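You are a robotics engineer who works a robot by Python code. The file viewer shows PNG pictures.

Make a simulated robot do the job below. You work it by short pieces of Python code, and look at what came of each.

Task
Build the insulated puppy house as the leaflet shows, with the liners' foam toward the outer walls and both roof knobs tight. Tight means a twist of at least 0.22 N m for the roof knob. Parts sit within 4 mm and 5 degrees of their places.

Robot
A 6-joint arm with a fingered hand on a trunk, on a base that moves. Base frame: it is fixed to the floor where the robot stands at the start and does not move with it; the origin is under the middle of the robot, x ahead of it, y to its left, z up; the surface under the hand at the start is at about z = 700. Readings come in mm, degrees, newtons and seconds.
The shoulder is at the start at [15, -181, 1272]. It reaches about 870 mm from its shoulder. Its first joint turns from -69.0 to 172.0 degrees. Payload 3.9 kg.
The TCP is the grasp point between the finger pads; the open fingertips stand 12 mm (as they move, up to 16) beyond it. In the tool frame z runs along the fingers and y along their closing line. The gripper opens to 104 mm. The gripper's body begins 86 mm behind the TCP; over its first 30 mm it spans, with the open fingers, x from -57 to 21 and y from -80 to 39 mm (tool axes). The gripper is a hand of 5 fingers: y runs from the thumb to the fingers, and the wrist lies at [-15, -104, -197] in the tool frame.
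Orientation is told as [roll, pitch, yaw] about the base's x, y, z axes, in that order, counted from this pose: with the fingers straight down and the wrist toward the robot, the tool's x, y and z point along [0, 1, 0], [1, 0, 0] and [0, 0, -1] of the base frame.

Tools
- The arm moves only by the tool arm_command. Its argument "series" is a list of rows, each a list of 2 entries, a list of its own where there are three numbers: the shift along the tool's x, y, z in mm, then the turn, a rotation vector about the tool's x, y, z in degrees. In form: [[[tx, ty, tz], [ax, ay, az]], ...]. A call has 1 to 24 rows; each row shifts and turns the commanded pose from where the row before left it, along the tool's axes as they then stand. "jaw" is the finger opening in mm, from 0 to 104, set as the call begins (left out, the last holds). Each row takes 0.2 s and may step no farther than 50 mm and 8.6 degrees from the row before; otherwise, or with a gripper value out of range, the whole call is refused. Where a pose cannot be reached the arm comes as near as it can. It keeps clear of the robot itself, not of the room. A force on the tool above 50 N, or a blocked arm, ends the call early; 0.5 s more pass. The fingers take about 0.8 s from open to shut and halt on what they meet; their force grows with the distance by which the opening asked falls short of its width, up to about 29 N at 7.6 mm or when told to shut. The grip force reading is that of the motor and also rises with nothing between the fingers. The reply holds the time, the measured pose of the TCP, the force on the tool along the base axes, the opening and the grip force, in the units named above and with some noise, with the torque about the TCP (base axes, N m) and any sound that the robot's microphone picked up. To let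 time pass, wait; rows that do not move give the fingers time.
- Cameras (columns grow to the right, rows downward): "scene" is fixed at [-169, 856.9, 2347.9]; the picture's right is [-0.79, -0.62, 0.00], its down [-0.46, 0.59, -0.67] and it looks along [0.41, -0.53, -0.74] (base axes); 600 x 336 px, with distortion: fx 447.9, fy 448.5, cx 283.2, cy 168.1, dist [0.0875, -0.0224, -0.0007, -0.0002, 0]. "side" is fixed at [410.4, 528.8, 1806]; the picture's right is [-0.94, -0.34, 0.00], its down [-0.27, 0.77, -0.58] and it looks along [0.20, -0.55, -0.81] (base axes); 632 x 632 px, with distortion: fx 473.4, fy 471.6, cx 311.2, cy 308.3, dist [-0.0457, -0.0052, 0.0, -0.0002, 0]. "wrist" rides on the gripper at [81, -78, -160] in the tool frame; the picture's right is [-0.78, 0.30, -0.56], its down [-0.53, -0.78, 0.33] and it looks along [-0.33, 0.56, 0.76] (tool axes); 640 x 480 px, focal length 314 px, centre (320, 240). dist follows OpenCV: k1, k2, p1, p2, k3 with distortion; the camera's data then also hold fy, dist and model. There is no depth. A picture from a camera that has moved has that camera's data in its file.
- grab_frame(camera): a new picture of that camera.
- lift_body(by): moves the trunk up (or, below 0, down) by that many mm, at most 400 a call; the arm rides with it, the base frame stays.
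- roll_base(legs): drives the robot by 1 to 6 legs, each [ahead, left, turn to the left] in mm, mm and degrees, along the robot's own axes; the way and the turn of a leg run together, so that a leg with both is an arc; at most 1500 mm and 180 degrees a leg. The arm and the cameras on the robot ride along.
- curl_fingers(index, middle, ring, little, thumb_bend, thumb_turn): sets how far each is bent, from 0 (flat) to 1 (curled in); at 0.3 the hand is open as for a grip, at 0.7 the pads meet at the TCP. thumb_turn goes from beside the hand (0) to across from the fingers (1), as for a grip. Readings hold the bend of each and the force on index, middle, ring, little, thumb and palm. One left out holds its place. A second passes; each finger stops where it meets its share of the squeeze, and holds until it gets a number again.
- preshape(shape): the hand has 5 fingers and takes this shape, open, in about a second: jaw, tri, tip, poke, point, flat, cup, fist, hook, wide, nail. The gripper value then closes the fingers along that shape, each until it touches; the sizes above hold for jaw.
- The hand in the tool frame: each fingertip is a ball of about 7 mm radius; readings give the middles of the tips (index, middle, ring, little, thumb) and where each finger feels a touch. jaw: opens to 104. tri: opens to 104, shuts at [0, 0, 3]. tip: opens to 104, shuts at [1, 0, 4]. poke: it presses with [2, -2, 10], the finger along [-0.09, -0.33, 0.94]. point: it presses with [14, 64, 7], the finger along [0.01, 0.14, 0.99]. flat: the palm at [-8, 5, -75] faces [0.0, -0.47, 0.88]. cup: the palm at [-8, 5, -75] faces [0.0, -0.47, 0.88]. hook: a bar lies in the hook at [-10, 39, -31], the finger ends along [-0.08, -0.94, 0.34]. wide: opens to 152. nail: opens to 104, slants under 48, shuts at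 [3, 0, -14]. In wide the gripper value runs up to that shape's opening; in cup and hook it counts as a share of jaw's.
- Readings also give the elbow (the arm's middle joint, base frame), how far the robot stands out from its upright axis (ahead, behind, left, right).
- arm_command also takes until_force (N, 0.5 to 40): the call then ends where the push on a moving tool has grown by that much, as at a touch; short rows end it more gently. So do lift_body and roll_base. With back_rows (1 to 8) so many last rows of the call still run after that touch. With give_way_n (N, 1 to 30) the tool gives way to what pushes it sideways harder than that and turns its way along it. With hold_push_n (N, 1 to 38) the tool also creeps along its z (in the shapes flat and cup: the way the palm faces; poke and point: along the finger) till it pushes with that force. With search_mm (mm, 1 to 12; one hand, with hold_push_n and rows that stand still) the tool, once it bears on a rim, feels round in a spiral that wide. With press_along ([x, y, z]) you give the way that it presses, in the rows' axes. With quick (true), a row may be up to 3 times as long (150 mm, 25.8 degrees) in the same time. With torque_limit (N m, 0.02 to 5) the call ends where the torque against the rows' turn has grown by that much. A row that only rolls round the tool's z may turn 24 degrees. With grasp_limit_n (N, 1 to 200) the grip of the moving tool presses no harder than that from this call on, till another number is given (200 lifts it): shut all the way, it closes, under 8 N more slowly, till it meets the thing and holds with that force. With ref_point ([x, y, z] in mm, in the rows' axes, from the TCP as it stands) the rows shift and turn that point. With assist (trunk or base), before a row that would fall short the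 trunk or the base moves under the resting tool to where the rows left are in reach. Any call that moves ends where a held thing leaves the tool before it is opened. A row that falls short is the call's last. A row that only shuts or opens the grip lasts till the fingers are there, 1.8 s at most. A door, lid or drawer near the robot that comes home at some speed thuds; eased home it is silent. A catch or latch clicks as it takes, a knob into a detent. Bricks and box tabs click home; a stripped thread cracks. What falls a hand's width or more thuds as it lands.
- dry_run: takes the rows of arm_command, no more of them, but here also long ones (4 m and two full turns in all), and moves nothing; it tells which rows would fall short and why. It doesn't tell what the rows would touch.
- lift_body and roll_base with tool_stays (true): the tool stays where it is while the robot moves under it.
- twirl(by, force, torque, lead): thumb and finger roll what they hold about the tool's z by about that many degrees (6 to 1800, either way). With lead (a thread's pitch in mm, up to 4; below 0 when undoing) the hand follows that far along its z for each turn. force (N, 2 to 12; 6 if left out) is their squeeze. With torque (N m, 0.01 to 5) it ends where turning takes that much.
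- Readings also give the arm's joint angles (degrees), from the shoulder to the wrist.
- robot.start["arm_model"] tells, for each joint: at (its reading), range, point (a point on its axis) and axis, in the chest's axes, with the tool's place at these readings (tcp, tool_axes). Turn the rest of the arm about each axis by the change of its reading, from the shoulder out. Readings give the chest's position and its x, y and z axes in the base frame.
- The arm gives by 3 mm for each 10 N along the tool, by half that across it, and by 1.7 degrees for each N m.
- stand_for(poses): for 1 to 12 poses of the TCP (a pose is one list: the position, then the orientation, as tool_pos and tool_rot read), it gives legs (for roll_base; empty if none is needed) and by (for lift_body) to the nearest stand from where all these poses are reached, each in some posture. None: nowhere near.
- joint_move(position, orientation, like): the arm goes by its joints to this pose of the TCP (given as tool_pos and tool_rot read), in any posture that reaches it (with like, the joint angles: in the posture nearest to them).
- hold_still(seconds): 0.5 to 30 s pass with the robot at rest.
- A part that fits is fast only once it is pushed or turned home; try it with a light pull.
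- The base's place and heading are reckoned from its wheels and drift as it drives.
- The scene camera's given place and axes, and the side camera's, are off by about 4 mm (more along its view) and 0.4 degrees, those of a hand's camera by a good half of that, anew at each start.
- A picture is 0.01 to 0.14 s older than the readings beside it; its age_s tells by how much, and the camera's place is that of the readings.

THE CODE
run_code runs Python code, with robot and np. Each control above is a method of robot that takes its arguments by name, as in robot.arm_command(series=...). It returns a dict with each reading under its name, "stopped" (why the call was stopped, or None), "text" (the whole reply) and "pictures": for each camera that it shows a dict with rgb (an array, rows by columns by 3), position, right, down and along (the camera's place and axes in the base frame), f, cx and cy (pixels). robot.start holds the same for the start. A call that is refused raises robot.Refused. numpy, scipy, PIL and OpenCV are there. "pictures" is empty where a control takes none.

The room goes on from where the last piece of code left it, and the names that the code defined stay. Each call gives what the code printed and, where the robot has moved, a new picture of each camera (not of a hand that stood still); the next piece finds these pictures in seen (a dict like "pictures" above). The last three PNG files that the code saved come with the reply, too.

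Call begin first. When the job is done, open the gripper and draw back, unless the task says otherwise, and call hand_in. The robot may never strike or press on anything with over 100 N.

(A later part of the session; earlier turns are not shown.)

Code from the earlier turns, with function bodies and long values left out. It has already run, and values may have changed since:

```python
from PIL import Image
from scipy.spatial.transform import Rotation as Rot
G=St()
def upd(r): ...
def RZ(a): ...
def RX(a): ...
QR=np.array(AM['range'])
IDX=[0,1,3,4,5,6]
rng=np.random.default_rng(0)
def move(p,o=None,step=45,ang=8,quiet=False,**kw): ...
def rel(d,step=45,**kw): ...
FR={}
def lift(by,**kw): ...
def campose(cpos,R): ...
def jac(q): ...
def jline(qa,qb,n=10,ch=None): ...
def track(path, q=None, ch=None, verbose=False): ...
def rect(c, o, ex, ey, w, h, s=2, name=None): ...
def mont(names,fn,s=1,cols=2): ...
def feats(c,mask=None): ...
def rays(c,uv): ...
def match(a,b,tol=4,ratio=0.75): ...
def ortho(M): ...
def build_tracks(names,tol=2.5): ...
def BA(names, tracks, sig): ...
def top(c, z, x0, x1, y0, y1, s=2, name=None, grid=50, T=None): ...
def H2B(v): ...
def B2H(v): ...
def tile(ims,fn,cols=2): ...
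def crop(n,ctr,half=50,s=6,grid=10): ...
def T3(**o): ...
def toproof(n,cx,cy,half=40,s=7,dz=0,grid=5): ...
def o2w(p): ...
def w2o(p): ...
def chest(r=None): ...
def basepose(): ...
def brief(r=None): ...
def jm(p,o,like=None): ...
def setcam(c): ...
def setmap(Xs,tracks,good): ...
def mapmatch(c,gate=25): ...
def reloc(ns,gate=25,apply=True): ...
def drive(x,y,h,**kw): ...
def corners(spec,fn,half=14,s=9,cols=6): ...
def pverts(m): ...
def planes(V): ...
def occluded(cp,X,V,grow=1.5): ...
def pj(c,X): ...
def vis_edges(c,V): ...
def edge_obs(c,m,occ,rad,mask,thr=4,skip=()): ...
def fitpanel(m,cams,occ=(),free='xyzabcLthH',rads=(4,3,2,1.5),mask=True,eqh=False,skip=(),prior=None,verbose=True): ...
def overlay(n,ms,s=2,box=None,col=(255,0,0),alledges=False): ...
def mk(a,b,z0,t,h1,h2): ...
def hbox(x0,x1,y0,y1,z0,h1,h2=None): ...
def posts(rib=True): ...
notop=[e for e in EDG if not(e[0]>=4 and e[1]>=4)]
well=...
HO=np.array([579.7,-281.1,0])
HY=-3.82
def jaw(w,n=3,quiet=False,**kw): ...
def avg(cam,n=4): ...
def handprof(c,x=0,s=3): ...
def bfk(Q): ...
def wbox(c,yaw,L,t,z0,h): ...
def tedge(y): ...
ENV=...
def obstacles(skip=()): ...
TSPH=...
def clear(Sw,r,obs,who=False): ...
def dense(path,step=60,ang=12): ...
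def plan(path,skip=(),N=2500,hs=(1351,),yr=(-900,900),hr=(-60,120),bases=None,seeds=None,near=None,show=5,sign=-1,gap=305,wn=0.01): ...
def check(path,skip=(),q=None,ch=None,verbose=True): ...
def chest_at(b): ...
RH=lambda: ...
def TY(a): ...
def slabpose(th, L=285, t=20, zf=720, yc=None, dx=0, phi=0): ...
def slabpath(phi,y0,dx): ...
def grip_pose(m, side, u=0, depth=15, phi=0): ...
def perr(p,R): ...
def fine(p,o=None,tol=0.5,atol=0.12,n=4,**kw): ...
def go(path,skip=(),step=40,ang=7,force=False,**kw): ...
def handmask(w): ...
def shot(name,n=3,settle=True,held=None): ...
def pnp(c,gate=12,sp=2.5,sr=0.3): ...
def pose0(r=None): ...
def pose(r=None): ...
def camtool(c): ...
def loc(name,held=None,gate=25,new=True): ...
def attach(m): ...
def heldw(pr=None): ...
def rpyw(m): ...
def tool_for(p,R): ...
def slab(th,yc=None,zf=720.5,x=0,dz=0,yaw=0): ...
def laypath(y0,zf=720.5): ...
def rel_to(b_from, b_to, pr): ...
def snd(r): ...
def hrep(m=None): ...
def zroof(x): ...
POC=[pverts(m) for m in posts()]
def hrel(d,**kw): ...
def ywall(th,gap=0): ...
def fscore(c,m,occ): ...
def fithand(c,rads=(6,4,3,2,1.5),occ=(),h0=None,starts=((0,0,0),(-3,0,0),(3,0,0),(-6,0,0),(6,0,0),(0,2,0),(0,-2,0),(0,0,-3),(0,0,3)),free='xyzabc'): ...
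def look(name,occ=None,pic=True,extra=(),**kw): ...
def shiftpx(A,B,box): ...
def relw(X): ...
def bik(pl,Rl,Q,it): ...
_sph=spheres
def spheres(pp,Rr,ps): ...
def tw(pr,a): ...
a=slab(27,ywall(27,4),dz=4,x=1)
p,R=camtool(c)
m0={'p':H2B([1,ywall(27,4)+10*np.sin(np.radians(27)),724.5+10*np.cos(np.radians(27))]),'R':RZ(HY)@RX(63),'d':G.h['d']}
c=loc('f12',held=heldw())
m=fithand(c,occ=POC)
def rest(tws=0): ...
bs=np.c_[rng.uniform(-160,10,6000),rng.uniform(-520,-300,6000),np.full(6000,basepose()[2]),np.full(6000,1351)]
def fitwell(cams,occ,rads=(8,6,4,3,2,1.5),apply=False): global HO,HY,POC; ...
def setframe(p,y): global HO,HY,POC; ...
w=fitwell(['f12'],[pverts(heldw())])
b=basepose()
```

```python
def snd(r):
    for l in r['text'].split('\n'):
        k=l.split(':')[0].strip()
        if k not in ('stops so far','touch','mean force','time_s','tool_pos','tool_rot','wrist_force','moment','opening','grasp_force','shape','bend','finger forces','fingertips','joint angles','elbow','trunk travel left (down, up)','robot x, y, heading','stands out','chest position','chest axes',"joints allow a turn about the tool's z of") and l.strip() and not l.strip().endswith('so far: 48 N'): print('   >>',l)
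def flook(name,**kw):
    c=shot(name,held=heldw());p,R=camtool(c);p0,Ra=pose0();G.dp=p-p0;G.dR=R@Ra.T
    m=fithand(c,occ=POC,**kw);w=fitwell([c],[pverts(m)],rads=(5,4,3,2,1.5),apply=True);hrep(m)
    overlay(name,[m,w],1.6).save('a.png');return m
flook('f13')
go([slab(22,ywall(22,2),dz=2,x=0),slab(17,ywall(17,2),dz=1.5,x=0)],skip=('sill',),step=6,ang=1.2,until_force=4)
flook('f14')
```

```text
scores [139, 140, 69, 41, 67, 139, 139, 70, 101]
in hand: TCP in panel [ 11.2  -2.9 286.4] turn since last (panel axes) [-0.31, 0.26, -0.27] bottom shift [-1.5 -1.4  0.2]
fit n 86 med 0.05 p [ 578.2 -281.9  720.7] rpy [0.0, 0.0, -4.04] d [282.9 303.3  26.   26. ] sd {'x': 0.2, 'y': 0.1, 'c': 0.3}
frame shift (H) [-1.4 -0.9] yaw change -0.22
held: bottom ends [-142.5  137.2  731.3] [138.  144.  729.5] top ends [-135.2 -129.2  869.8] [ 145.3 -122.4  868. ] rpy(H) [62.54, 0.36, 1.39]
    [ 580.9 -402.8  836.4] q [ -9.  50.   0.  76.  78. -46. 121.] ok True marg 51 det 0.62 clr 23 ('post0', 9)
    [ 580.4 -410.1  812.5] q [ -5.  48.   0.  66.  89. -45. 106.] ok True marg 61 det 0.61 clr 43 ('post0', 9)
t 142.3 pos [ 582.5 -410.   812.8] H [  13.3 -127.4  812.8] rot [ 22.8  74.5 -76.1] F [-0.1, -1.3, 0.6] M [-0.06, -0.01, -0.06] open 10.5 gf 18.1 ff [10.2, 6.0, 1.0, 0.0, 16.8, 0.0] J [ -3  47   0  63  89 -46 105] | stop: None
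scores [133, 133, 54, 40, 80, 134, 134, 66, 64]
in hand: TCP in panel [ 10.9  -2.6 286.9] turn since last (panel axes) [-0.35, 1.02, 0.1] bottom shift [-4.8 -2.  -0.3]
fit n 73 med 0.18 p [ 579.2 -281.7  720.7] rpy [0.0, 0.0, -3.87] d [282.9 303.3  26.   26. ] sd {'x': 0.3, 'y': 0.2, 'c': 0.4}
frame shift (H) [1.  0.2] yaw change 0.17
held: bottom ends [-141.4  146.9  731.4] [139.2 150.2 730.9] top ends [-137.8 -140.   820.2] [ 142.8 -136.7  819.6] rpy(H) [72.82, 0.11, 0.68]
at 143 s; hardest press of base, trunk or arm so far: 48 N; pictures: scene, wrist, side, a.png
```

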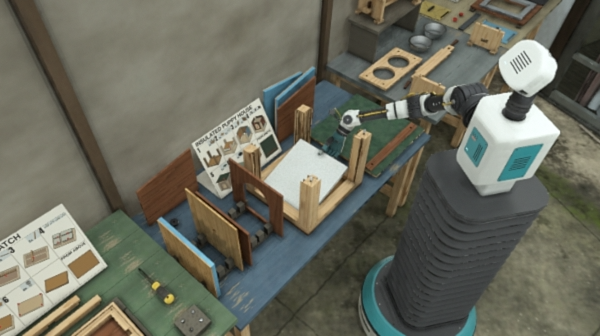

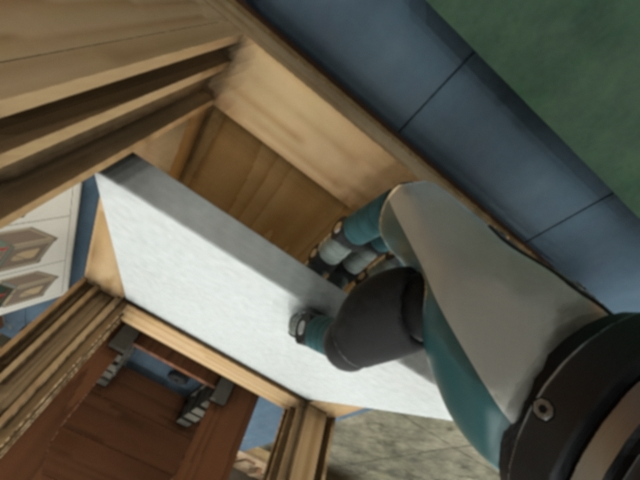

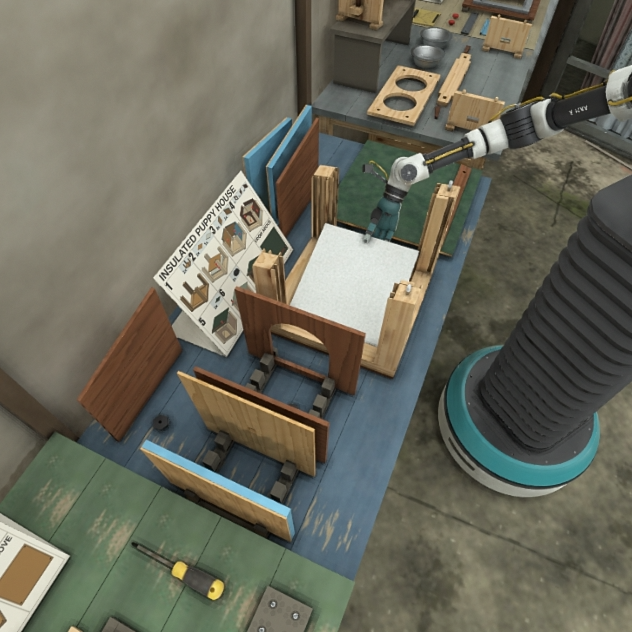

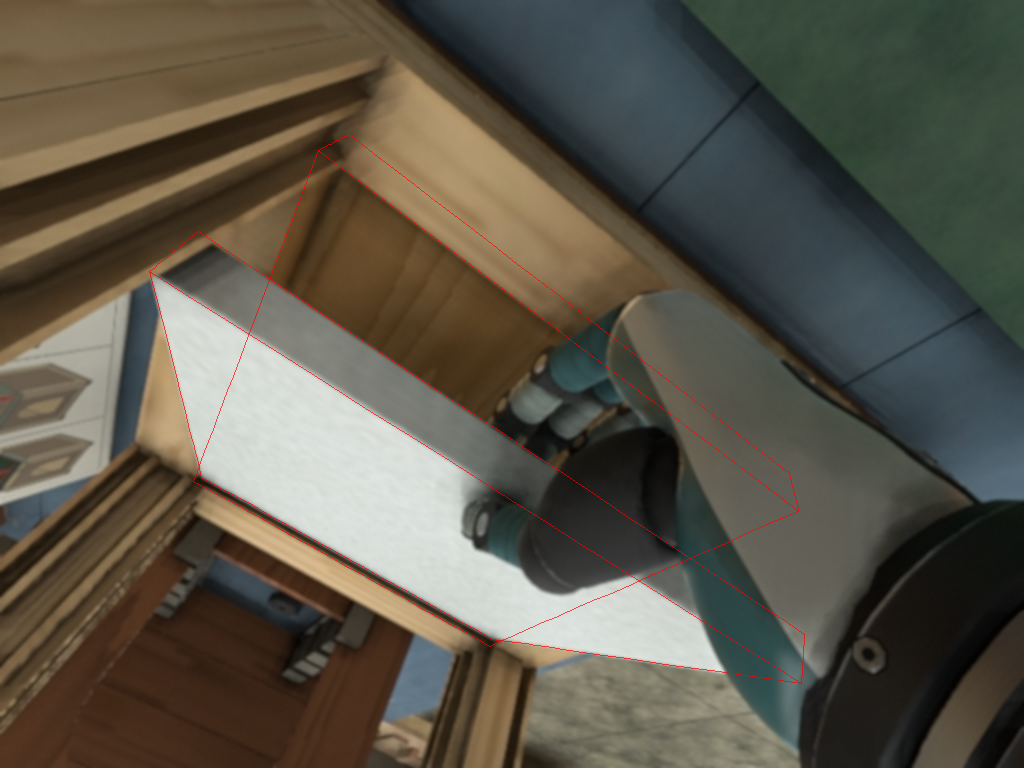

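```python
p,R=pose()
Rk=RH()@RX(-5)@RH().T@R
tgt=slab(11.3,ywall(11.3,0.5),dz=0.5,x=0)[0];print(B2H(tgt))
check([(tgt,Rk),(tgt+RH()@[0,-45,0],Rk),(tgt+RH()@[0,-50,60],Rk)],skip=('sill',))
r=move(tgt,Rk,step=4,ang=1,until_force=3)
p,R=camtool(FR['f14']);m0={'p':H2B([0,ywall(12,0.5)+10*np.sin(np.radians(12)),721+10*np.cos(np.radians(12))]),'R':RZ(HY)@RX(78),'d':G.h['d']}
attach(m0);flook('f15')
```

```text
[  10.9 -132.4  784.4]
    [ 581.1 -414.5  784.4] q [ -1.  44.   0.  61.  80. -47. 107.] ok True marg 59 det 0.65 clr 36 ('post0', 8)
    [ 578.1 -459.4  784.4] q [ -5.  48.   0.  59.  90. -46. 100.] ok True marg 57 det 0.57 clr 20 ('roof', 17)
    [ 577.8 -464.4  844.4] q [-19.  60.   0.  76.  95. -40. 113.] ok True marg 47 det 0.44 clr 42 ('roof', 17)
t 143.8 pos [ 584.3 -409.3  812.3] H [  13.7 -126.9  812.3] rot [ 22.1  73.9 -76.3] F [-0.2, -0.4, 0.2] M [-0.03, -0.04, -0.04] open 10.0 gf 17.9 ff [8.4, 6.6, 1.5, 0.0, 16.3, 0.0] J [ -3  47   0  63  88 -46 105] | stop: stopped in row 3: the force on the tool changed by as much as was asked; the commanded pose now lies on the row's line, as far along as the tool got
   >> stopped in row 3: the force on the tool changed by as much as was asked; the commanded pose now lies on the row's line, as far along as the tool got
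scores [49, 9, 51, 18, 53, 61, 50, 124, 65]
in hand: TCP in panel [ 11.6  -2.4 287. ] turn since last (panel axes) [-4.49, 0.96, 0.08] bottom shift [-2.7  2.2  1.2]
fit n 73 med 0.24 p [ 580.3 -279.5  720.7] rpy [0.0, 0.0, -4.25] d [282.9 303.3  26.   26. ] sd {'x': 0.3, 'y': 0.2, 'c': 0.4}
frame shift (H) [1.  2.4] yaw change -0.38
held: bottom ends [-143.7  143.9  732. ] [136.9 149.2 731.7] top ends [-138.1 -143.2  819.8] [ 142.4 -137.9  819.5] rpy(H) [72.99, 0.07, 1.08]
at 144 s; hardest press of base, trunk or arm so far: 48 N; pictures: scene, wrist, side, a.png
```

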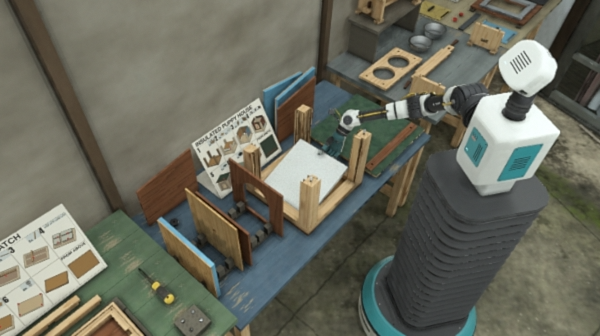

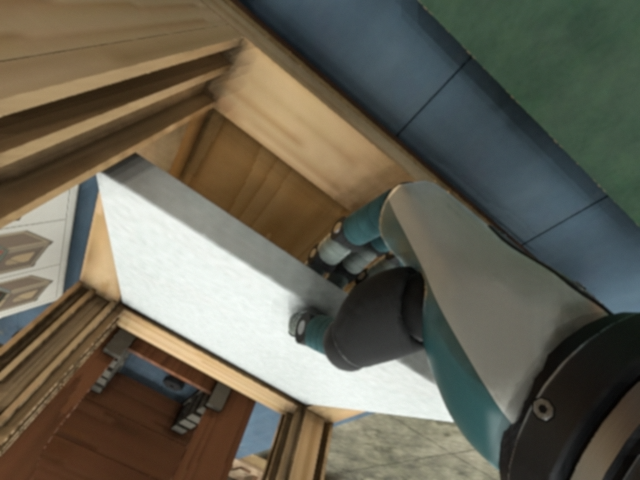

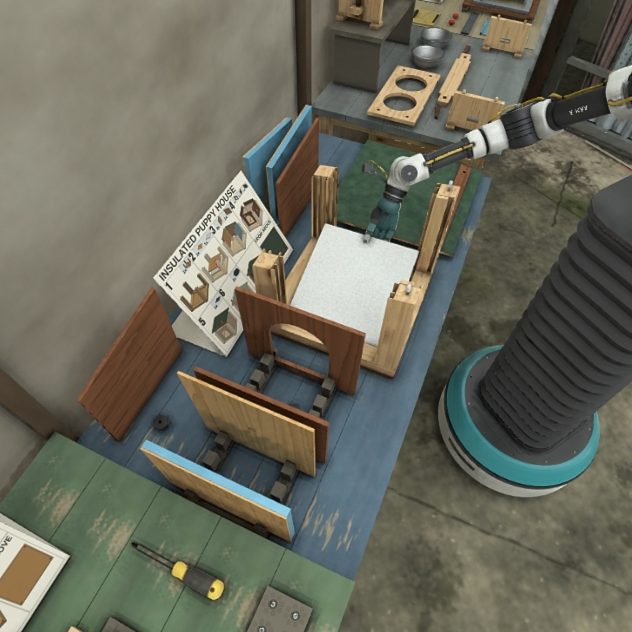

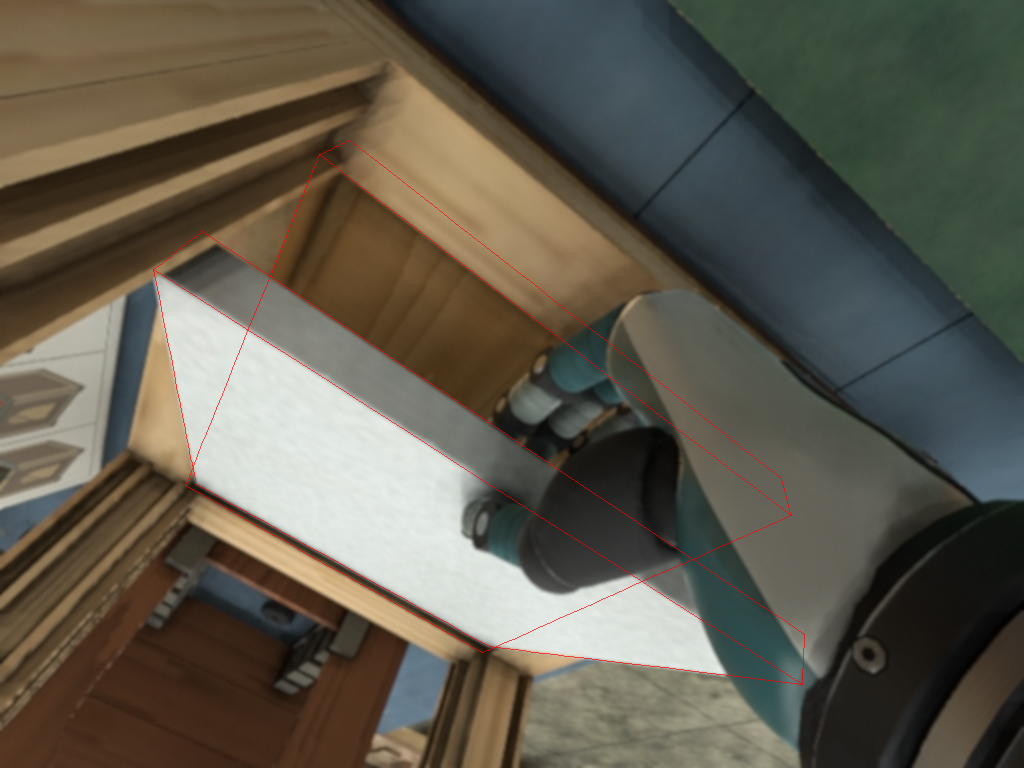

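```python
setframe([579.2,-281.3],-4.0)
hrel([-2.5,-2,0],quiet=True)
p,R=pose()
r=move(p+RH()@[0,-5.5,-27],Rk,step=4,ang=1,until_force=5)
print(r['fingertips'],r['bend'])
```

```text
t 145.9 pos [ 582.4 -408.8  813.5] H [  12.  -127.   813.5] rot [ 21.2  72.8 -77.6] F [2.5, 1.3, -0.2] M [-0.01, -0.03, -0.06] open 9.9 gf 18.0 ff [9.0, 6.1, 1.4, 0.0, 16.9, 0.0] J [ -4  47   0  66  86 -46 108] | stop: stopped in row 3: the force on the tool changed by as much as was asked; the commanded pose now lies on the row's line, as far along as the tool got
   >> stopped in row 3: the force on the tool changed by as much as was asked; the commanded pose now lies on the row's line, as far along as the tool got
[[7.2, 13.3, 4.6], [-10.7, 11.3, 4.6], [-28.3, 12.8, -1.0], [-42.6, 10.4, -12.7], [1.0, -17.0, 4.0]] [0.65, 0.66, 0.68, 0.7, 0.65, 1.0]
at 146 s; hardest press of base, trunk or arm so far: 48 N; pictures: scene, wrist, side
```

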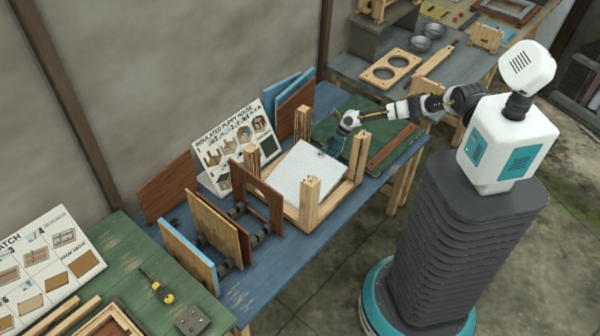

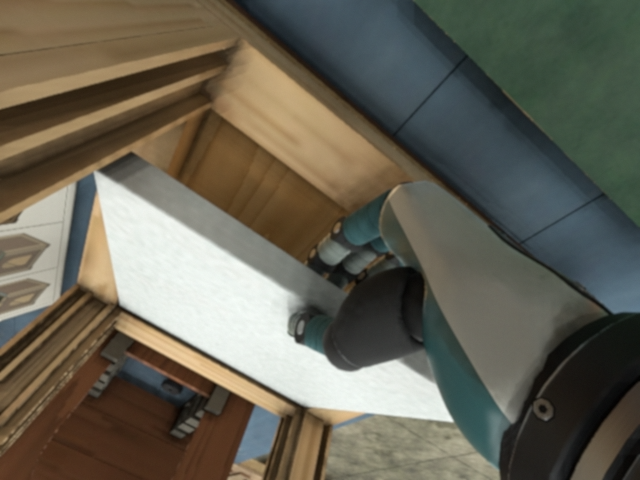

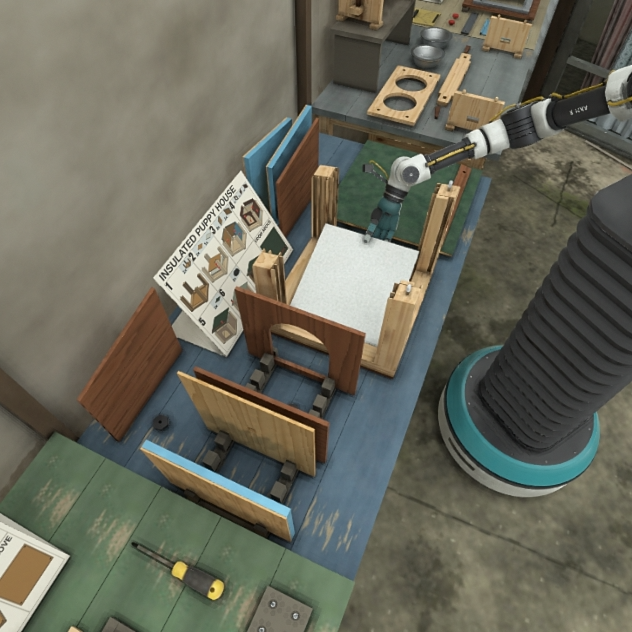

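```python
cs=avg('side',6);cc=avg('scene',6)
m=flook('f16')
setframe([579.2,-281.3],-4.0)
w=hbox(-142,142,-152,152,746,746.1)
overlay(cs,[m,w],7,(275,205,440,365)).save('b.png')
Image.fromarray(cs['rgb']).crop((275,205,440,365)).resize((1155,1120),Image.BICUBIC).save('c.png')
print(upd(robot.hold_still(seconds=1))['wrist_force'],G.r['moment'])
```

```text
scores [136, 136, 120, 40, 62, 136, 137, 136, 136]
in hand: TCP in panel [ 10.6  -2.7 287.1] turn since last (panel axes) [1.05, -0.26, -0.18] bottom shift [ 2.3  5.5 -0. ]
fit n 75 med 0.13 p [ 579.5 -280.2  720.7] rpy [0.0, 0.0, -4.17] d [282.9 303.3  26.   26. ] sd {'x': 0.3, 'y': 0.1, 'c': 0.3}
frame shift (H) [0.3 1.1] yaw change -0.17
held: bottom ends [-143.6  145.5  731.8] [137.  149.2 731.6] top ends [-139.8 -141.4  820.4] [ 140.8 -137.8  820.2] rpy(H) [72.85, 0.05, 0.74]
[4.1, 0.4, -0.1] [0.02, -0.06, -0.08]
at 147 s; hardest press of base, trunk or arm so far: 48 N; pictures: scene, wrist, side, a.png, b.png, c.png
```

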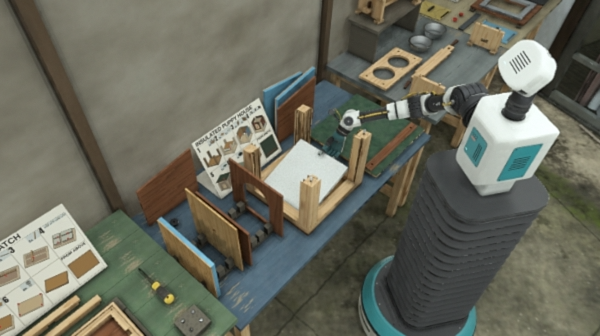

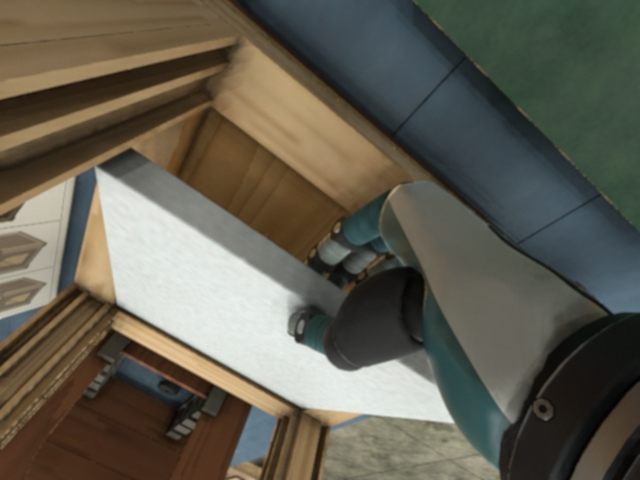

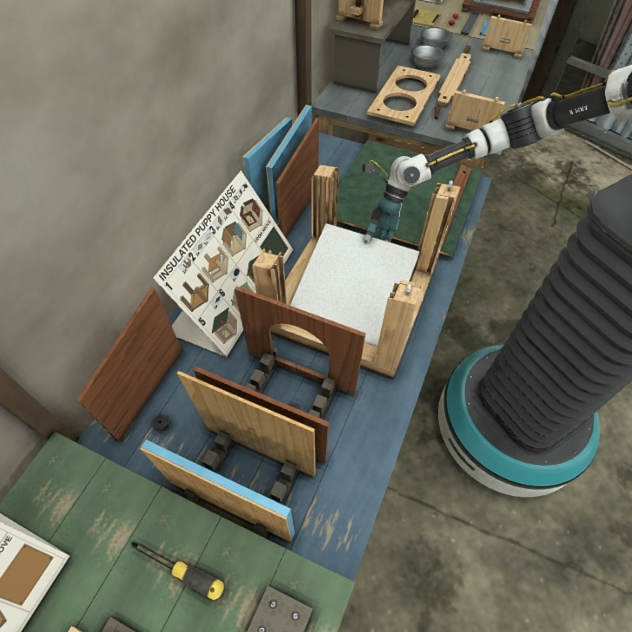

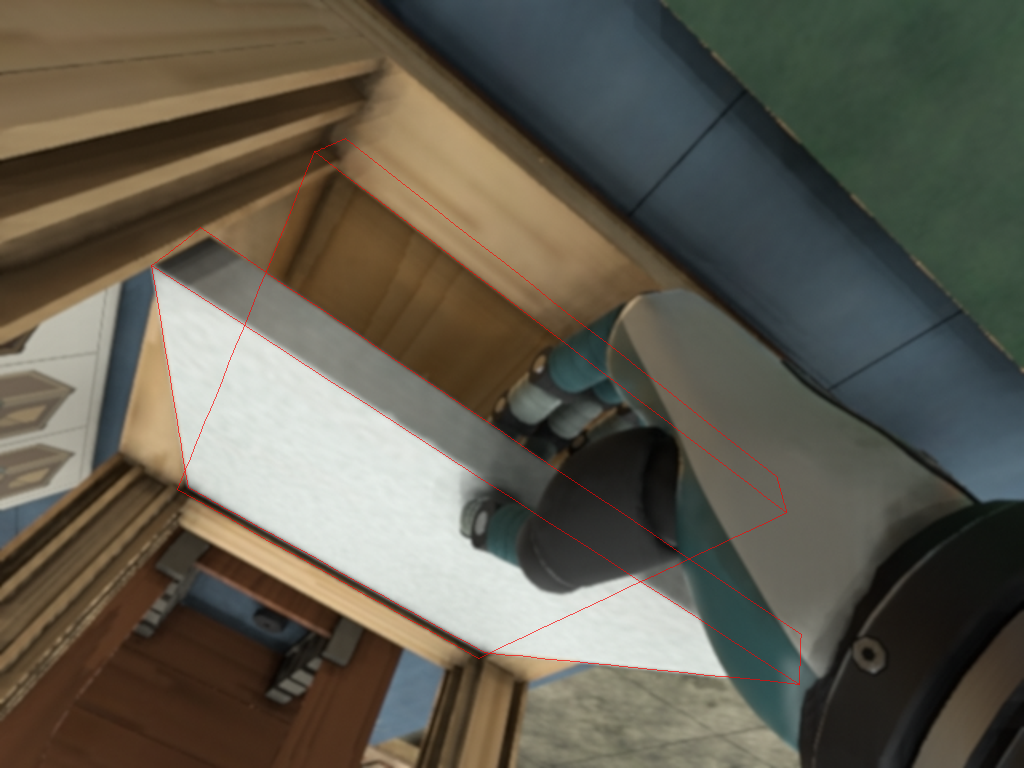

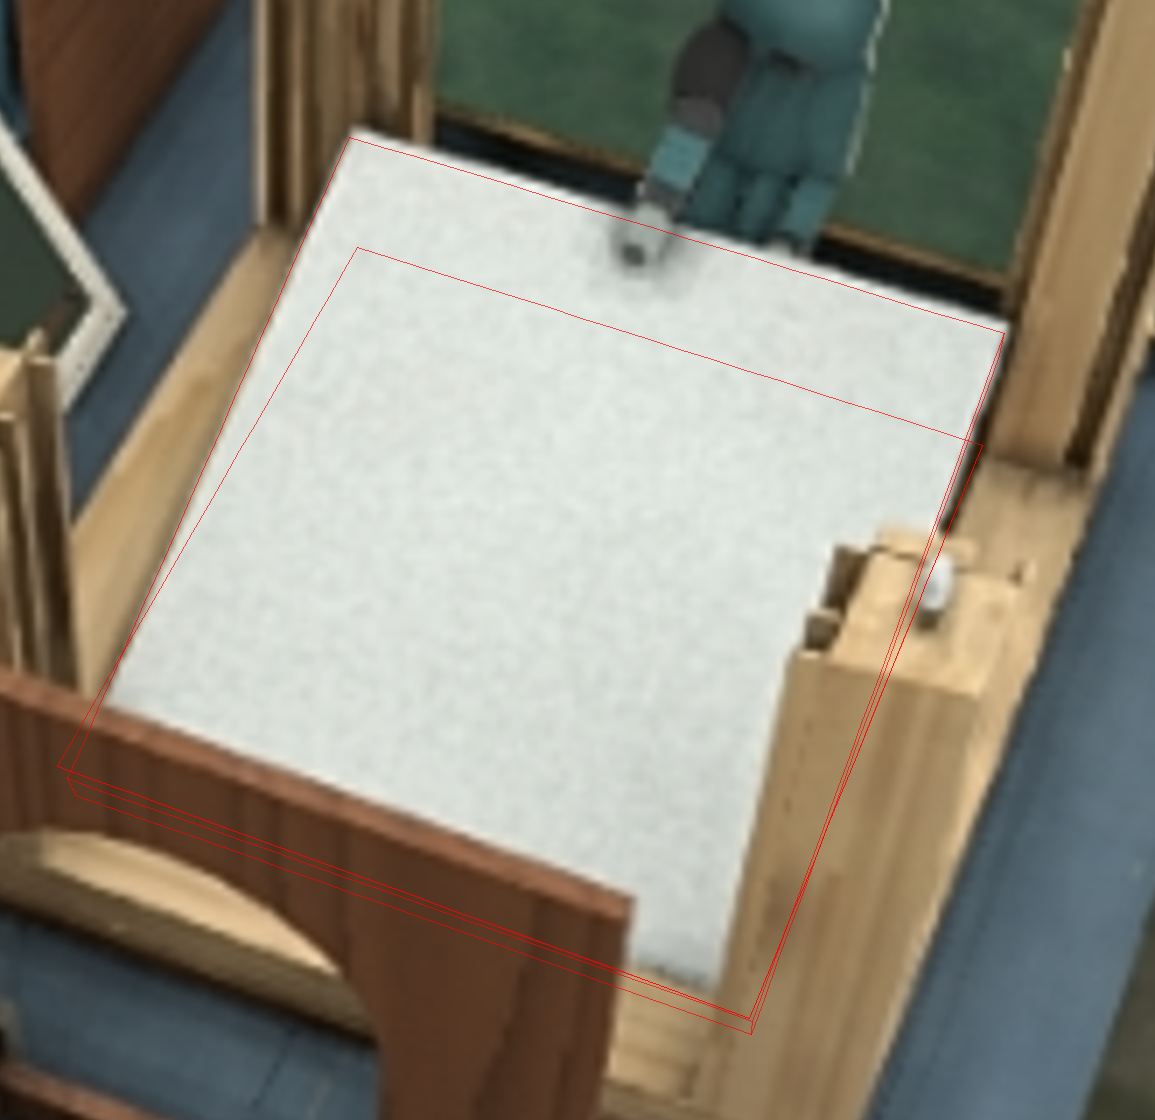

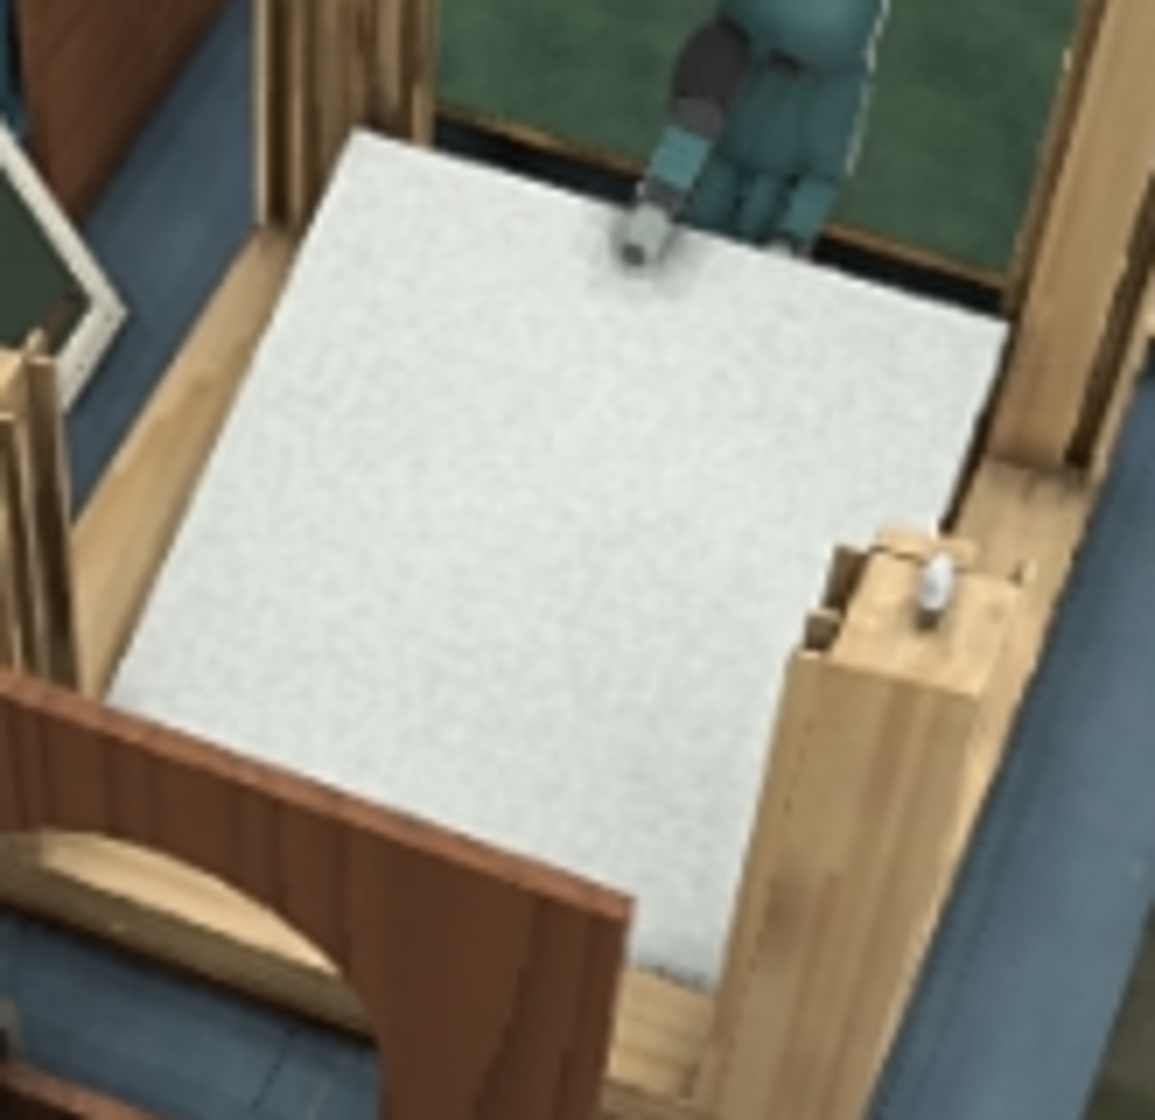

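```python
hrel([3.5,0,0]);print(upd(robot.hold_still(seconds=.6))['wrist_force'])
p,R=pose()
r=move(p+RH()@[0,-6,-27],R,step=4,ang=1,until_force=4)
print(upd(robot.hold_still(seconds=.6))['wrist_force'],G.r['moment'])
```

```text
t 147.8 pos [ 580.5 -410.2  814.2] H [  10.3 -128.5  814.2] rot [ 20.7  72.3 -77.8] F [-0.9, 0.9, 0.3] M [0.03, -0.02, -0.05] open 9.8 gf 18.6 ff [9.1, 6.1, 1.4, 0.1, 17.1, 0.1] J [ -3  47   0  65  85 -46 108] | stop: None
[-1.7, 1.6, 1.4]
t 149.4 pos [ 582.5 -409.4  811.6] H [  12.3 -127.5  811.6] rot [ 20.5  72.2 -78.1] F [-0.3, 1.0, 0.5] M [0.01, -0.03, 0.0] open 9.9 gf 18.5 ff [8.9, 6.1, 1.4, 0.0, 17.3, 0.0] J [ -3  47   0  64  85 -47 108] | stop: stopped in row 3: the force on the tool changed by as much as was asked; the commanded pose now lies on the row's line, as far along as the tool got
   >> stopped in row 3: the force on the tool changed by as much as was asked; the commanded pose now lies on the row's line, as far along as the tool got
[-0.1, 2.0, -0.2] [0.02, 0.01, 0.0]
at 150 s; hardest press of base, trunk or arm so far: 48 N; pictures: scene, wrist, side
```

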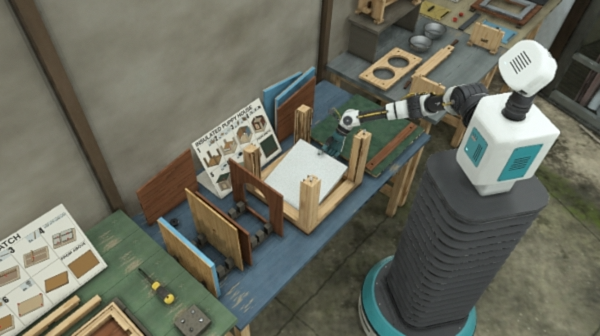

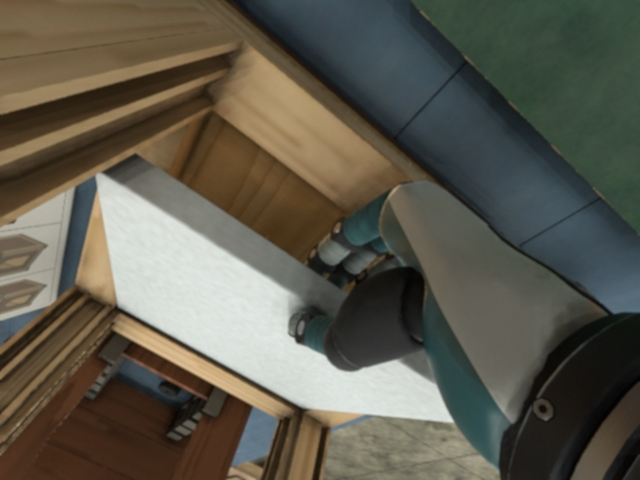

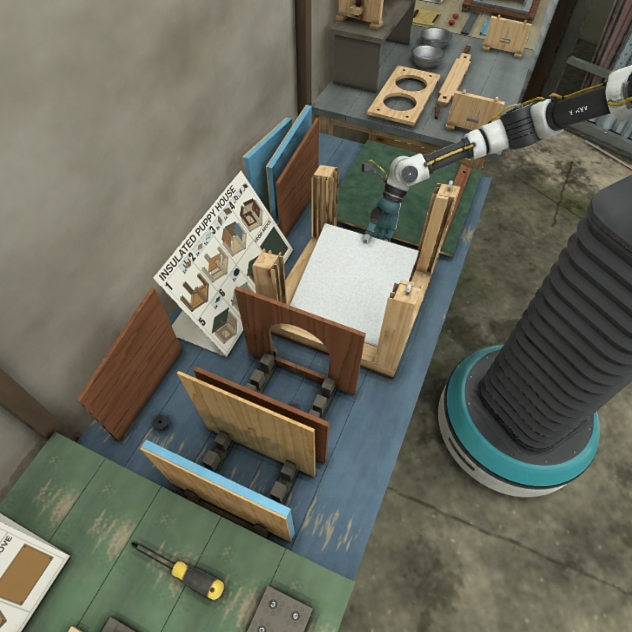

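```python
def curl(**kw):
    r=upd(robot.curl_fingers(**kw));brief(r);snd(r);print('   bend',r['bend'],'tips',r['fingertips']);return r
b=G.r['bend']
curl(thumb_bend=0.5)
p,R=pose()
r=move(p+RH()@[-1,-2,-27],R,step=4,ang=1,until_force=4)
print(G.r['fingertips'])
```

```text
t 151.0 pos [ 582.4 -411.   812.5] H [  12.2 -129.2  812.5] rot [ 20.4  72.2 -78. ] F [-0.1, -1.0, -0.9] M [0.01, -0.01, 0.03] open 36.3 gf 0.2 ff [0.1, 0.1, 0.0, 0.0, 0.0, 0.0] J [ -3  47   0  65  85 -47 108] | stop: None
   bend [0.65, 0.66, 0.68, 0.7, 0.55, 1.0] tips [[7.7, 12.3, 4.5], [-10.7, 11.3, 4.6], [-28.2, 11.4, -1.1], [-42.6, 10.4, -12.7], [-1.6, -36.9, 2.7]]
t 153.0 pos [ 580.8 -412.3  793.2] H [  10.7 -130.6  793.2] rot [ 21.   72.4 -77.6] F [-0.9, -0.2, 5.9] M [0.08, 0.02, 0.03] open 35.1 gf 2.9 ff [0.1, 0.1, 0.0, 0.0, 6.1, 0.0] J [  1  44   0  57  86 -48 101] | stop: stopped in row 7: the force on the tool changed by as much as was asked; the commanded pose now lies on the row's line, as far along as the tool got
   >> stopped in row 7: the force on the tool changed by as much as was asked; the commanded pose now lies on the row's line, as far along as the tool got
[[7.7, 12.3, 4.5], [-10.7, 11.3, 4.6], [-28.2, 11.4, -1.1], [-42.6, 10.4, -12.7], [-1.9, -36.9, 5.7]]
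at 153 s; hardest press of base, trunk or arm so far: 48 N; pictures: scene, wrist, side
```

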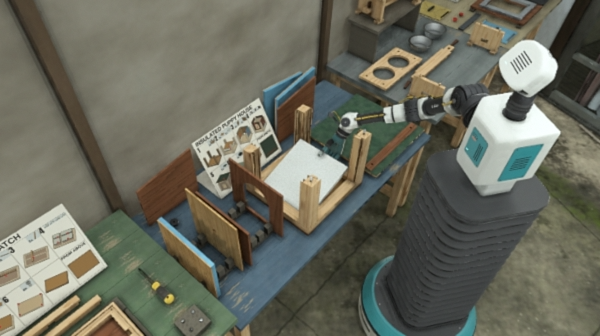

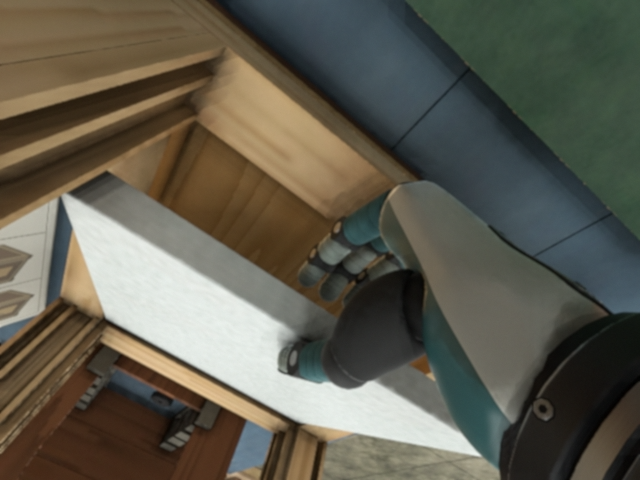

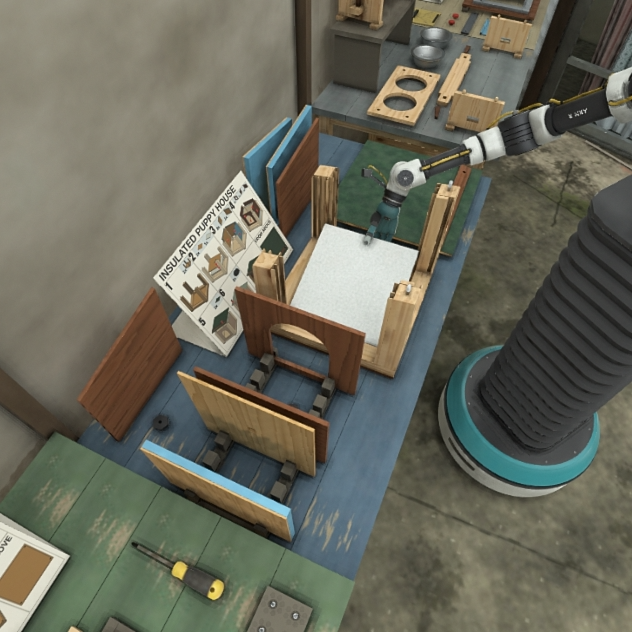

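```python
p,R=pose()
move(H2B([12,-129,812.5]),R,step=5)
jaw(0,5,grasp_limit_n=10)
hrel([0,2,10],step=4)
m=flook('f17');setframe([579.2,-281.3],-4.0)
hrel([-3,0,0]);print(upd(robot.hold_still(seconds=.6))['wrist_force'])
m=flook('f18');setframe([579.2,-281.3],-4.0)
cs=avg('side',6)
Image.fromarray(cs['rgb']).crop((305,205,440,290)).resize((1350,850),Image.BICUBIC).save('c.png')
```

```text
t 154.2 pos [ 583.3 -408.   810.6] H [  12.9 -126.1  810.6] rot [ 20.5  72.1 -78. ] F [-0.8, 0.0, 0.5] M [-0.01, -0.02, 0.0] open 32.2 gf 0.3 ff [0.2, 0.1, 0.0, 0.0, 0.0, 0.0] J [ -3  47   0  64  85 -47 108] | stop: None
t 155.5 pos [ 583.2 -407.7  810.4] H [  12.8 -125.8  810.4] rot [ 20.7  72.2 -77.8] F [0.3, -0.5, -0.2] M [0.01, -0.05, 0.01] open 8.7 gf 10.0 ff [5.8, 3.4, 1.9, 0.2, 11.3, 0.1] J [ -3  47   0  64  85 -47 107] | stop: None
t 156.5 pos [ 582.7 -409.5  820.8] H [  12.5 -127.6  820.8] rot [ 20.5  72.1 -78.1] F [-1.0, -0.3, -0.6] M [-0.07, 0.0, -0.03] open 7.9 gf 9.9 ff [6.3, 3.5, 1.7, 0.0, 11.0, 0.0] J [ -4  48   0  67  85 -46 110] | stop: None
scores [110, 85, 54, 82, 28, 110, 63, 149, 60]
in hand: TCP in panel [ 12.   -8.7 284.9] turn since last (panel axes) [-1.64, -0.18, -2.57] bottom shift [-0.3 -1.5  2. ]
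fit n 45 med 0.16 p [ 578.9 -280.3  720.7] rpy [0.0, 0.0, -3.95] d [282.9 303.3  26.   26. ] sd {'x': 0.3, 'y': 0.2, 'c': 0.5}
frame shift (H) [-0.3  0.9] yaw change 0.05
held: bottom ends [-140.9  147.   744.5] [139.4 145.8 731.9] top ends [-137.7 -137.1  841.7] [ 142.6 -138.3  829.2] rpy(H) [71.09, 2.57, -0.24]
t 157.6 pos [ 581.1 -406.4  823.9] H [  10.7 -124.7  823.9] rot [ 20.5  72.2 -77.8] F [-0.6, 0.4, -0.7] M [-0.06, -0.01, 0.0] open 8.0 gf 9.8 ff [6.6, 3.8, 1.9, 0.0, 11.9, 0.0] J [ -6  48   0  69  84 -46 111] | stop: None
[0.9, -0.7, 0.0]
scores [151, 152, 47, 43, 53, 151, 151, 69, 151]
in hand: TCP in panel [ 12.1  -8.6 284.8] turn since last (panel axes) [0.24, -0.46, 0.21] bottom shift [2.1 1.  0.1]
fit n 43 med 0.09 p [ 578.9 -281.3  720.7] rpy [0.0, 0.0, -4.0] d [282.9 303.3  26.   26. ] sd {'x': 0.3, 'y': 0.2, 'c': 0.5}
frame shift (H) [-0.3 -0. ] yaw change 0.00
held: bottom ends [-141.9  148.3  743.7] [138.5 144.9 733.2] top ends [-141.7 -136.1  840.1] [ 138.7 -139.5  829.6] rpy(H) [71.26, 2.15, -0.69]
at 159 s; hardest press of base, trunk or arm so far: 48 N; pictures: scene, wrist, side, a.png, c.png
```

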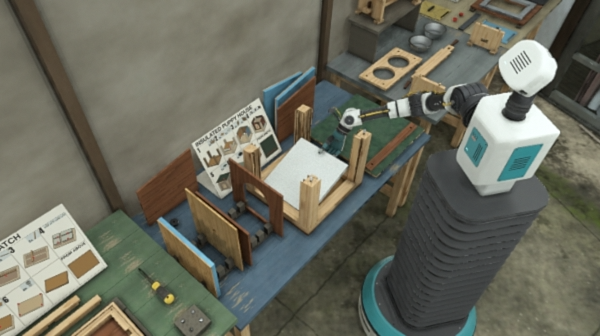

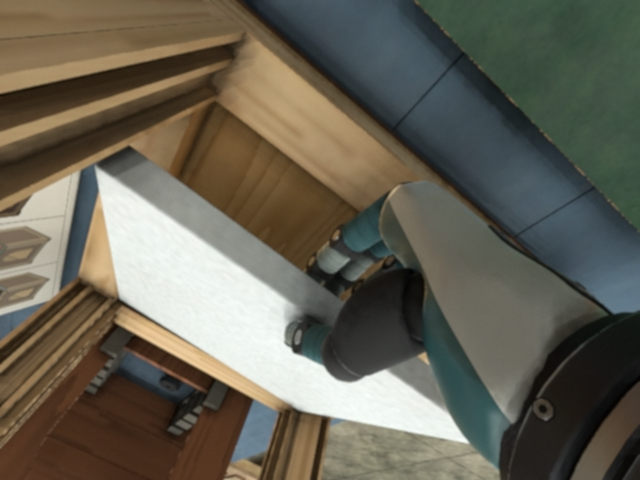

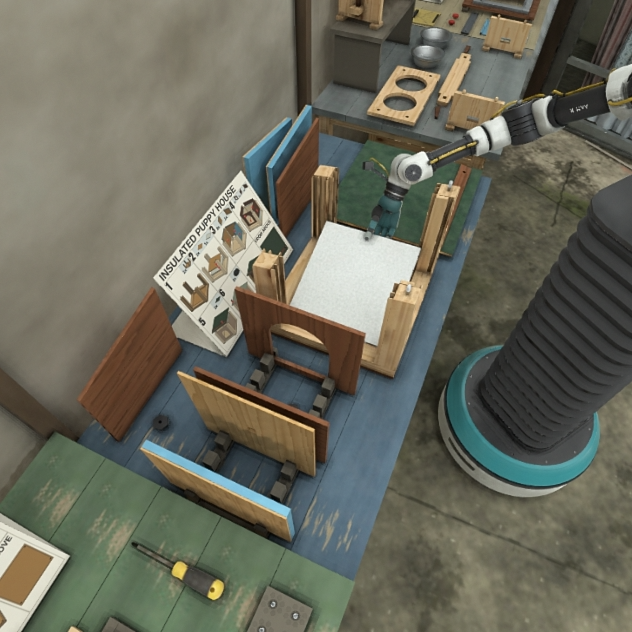

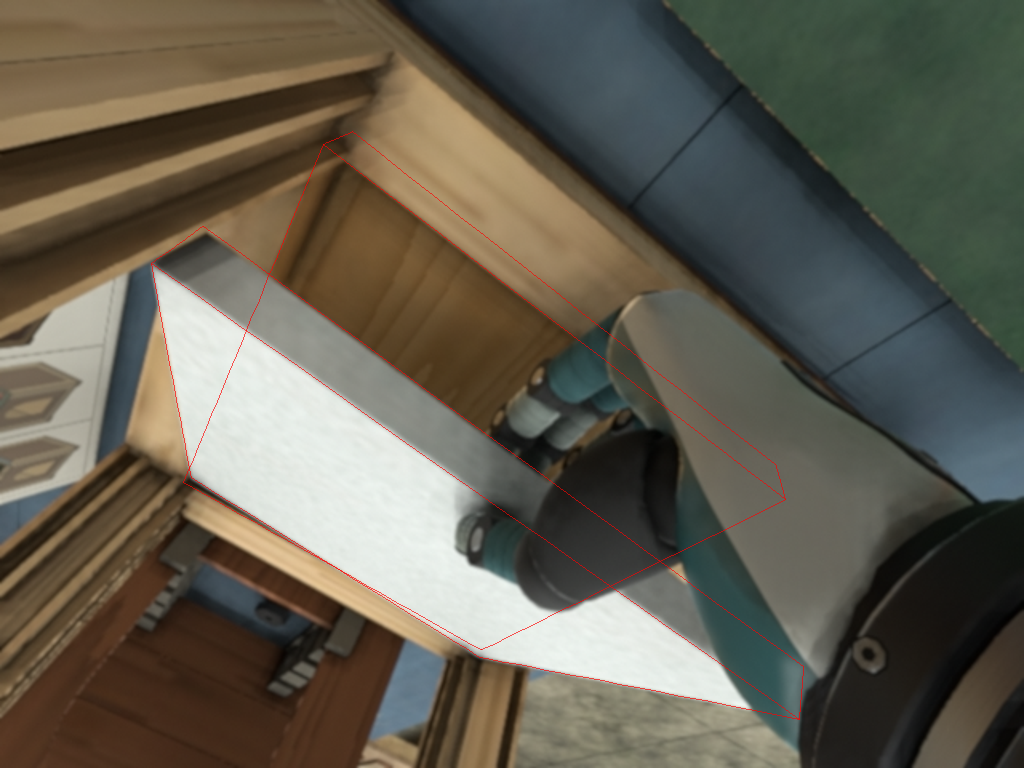

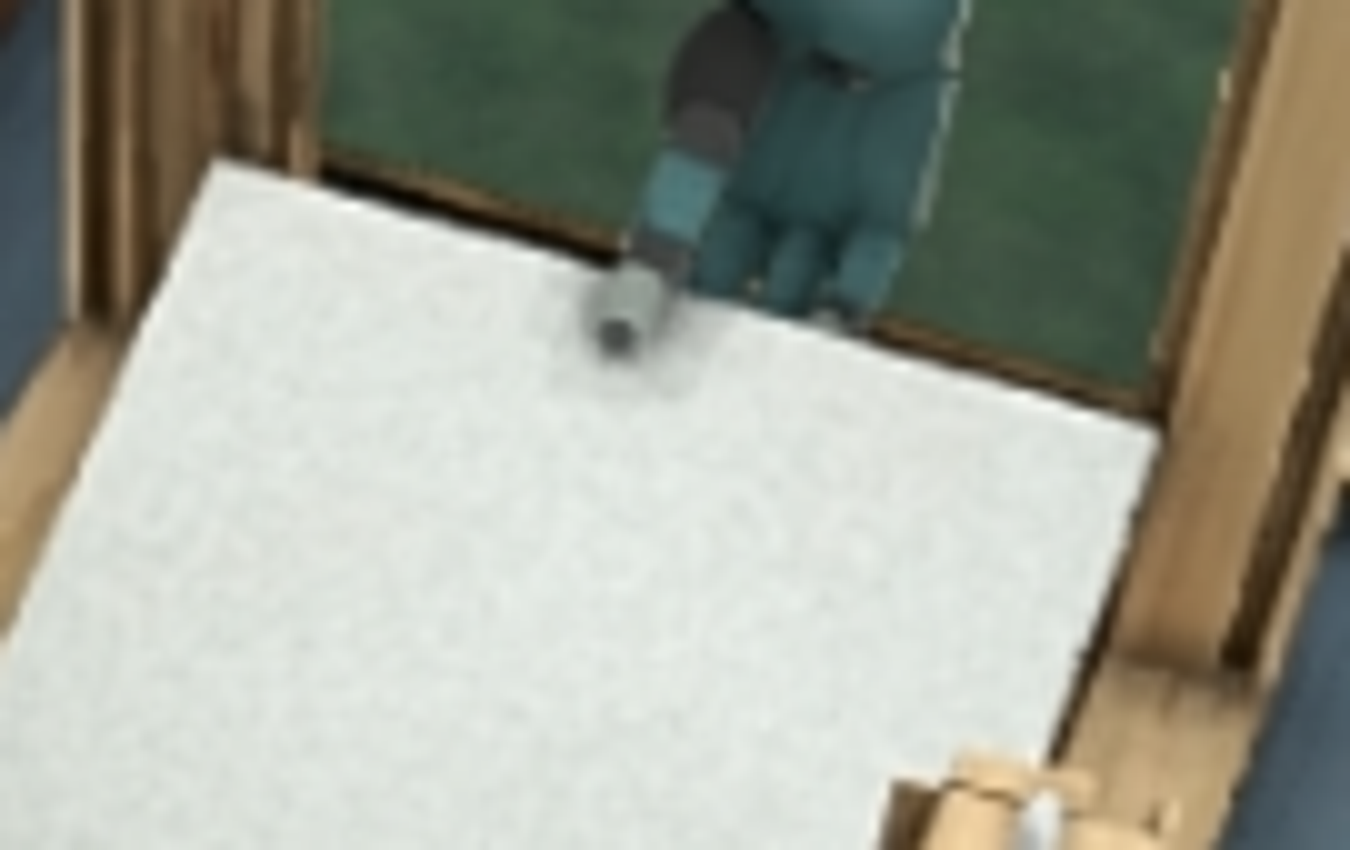

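```python
r=move(*slab(19,ywall(19,2),dz=2,x=-0.3),step=3,ang=0.6,until_force=5)
m=flook('f19');setframe([579.2,-281.3],-4.0)
V=np.array([B2H(v) for v in pverts(m)]);xo=V[4:,0].mean();print('near x offset',xo)
p,R=pose()
r=move(p+RH()@[-xo-0.3,-5.5,-22],R,step=3,until_force=5)
m=flook('f20');setframe([579.2,-281.3],-4.0)
```

```text
t 160.0 pos [ 583.6 -405.8  816. ] H [  13.1 -123.9  816. ] rot [ 26.2  71.2 -72. ] F [0.7, -0.2, -1.2] M [-0.01, 0.01, -0.01] open 7.9 gf 9.9 ff [6.5, 3.8, 2.0, 0.0, 11.9, 0.0] J [ -5  48   0  68  83 -45 109] | stop: None
scores [140, 140, 49, 140, 82, 140, 140, 71, 67]
in hand: TCP in panel [ 11.9  -8.8 285.8] turn since last (panel axes) [-0.52, 0.88, 0.55] bottom shift [-4.2 -2.6 -0.9]
fit n 75 med 0.09 p [ 580.1 -280.8  720.7] rpy [0.0, 0.0, -4.22] d [282.9 303.3  26.   26. ] sd {'x': 0.2, 'y': 0.1, 'c': 0.3}
frame shift (H) [0.9 0.5] yaw change -0.22
held: bottom ends [-143.4  144.3  731.8] [137.2 148.8 731.3] top ends [-138.7 -138.8  831.7] [ 141.9 -134.4  831.2] rpy(H) [70.56, 0.1, 0.92]
near x offset 1.9460953144984998
t 162.7 pos [ 580.9 -415.1  795.8] H [  11.  -133.4  795.8] rot [ 26.2  71.5 -72. ] F [0.3, -0.2, 0.5] M [0.09, -0.01, -0.04] open 7.8 gf 10.2 ff [6.1, 3.1, 1.8, 0.5, 11.5, 0.1] J [ -2  45   0  62  85 -45 103] | stop: None
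scores [136, 42, 136, 40, 107, 78, 107, 135, 83]
in hand: TCP in panel [ 12.2  -8.3 286. ] turn since last (panel axes) [4.56, -0.58, -0.18] bottom shift [ 2.6 22.2  1.2]
fit n 74 med 0.06 p [ 578.6 -281.   720.7] rpy [0.0, 0.0, -4.0] d [282.9 303.3  26.   26. ] sd {'x': 0.4, 'y': 0.1, 'c': 0.3}
frame shift (H) [-0.7  0.3] yaw change 0.00
held: bottom ends [-142.5  146.9  731.5] [138.1 147.3 731. ] top ends [-141.9 -143.7  807.4] [ 138.7 -143.2  806.9] rpy(H) [75.37, 0.11, 0.09]
at 163 s; hardest press of base, trunk or arm so far: 48 N; pictures: scene, wrist, side, a.png
```

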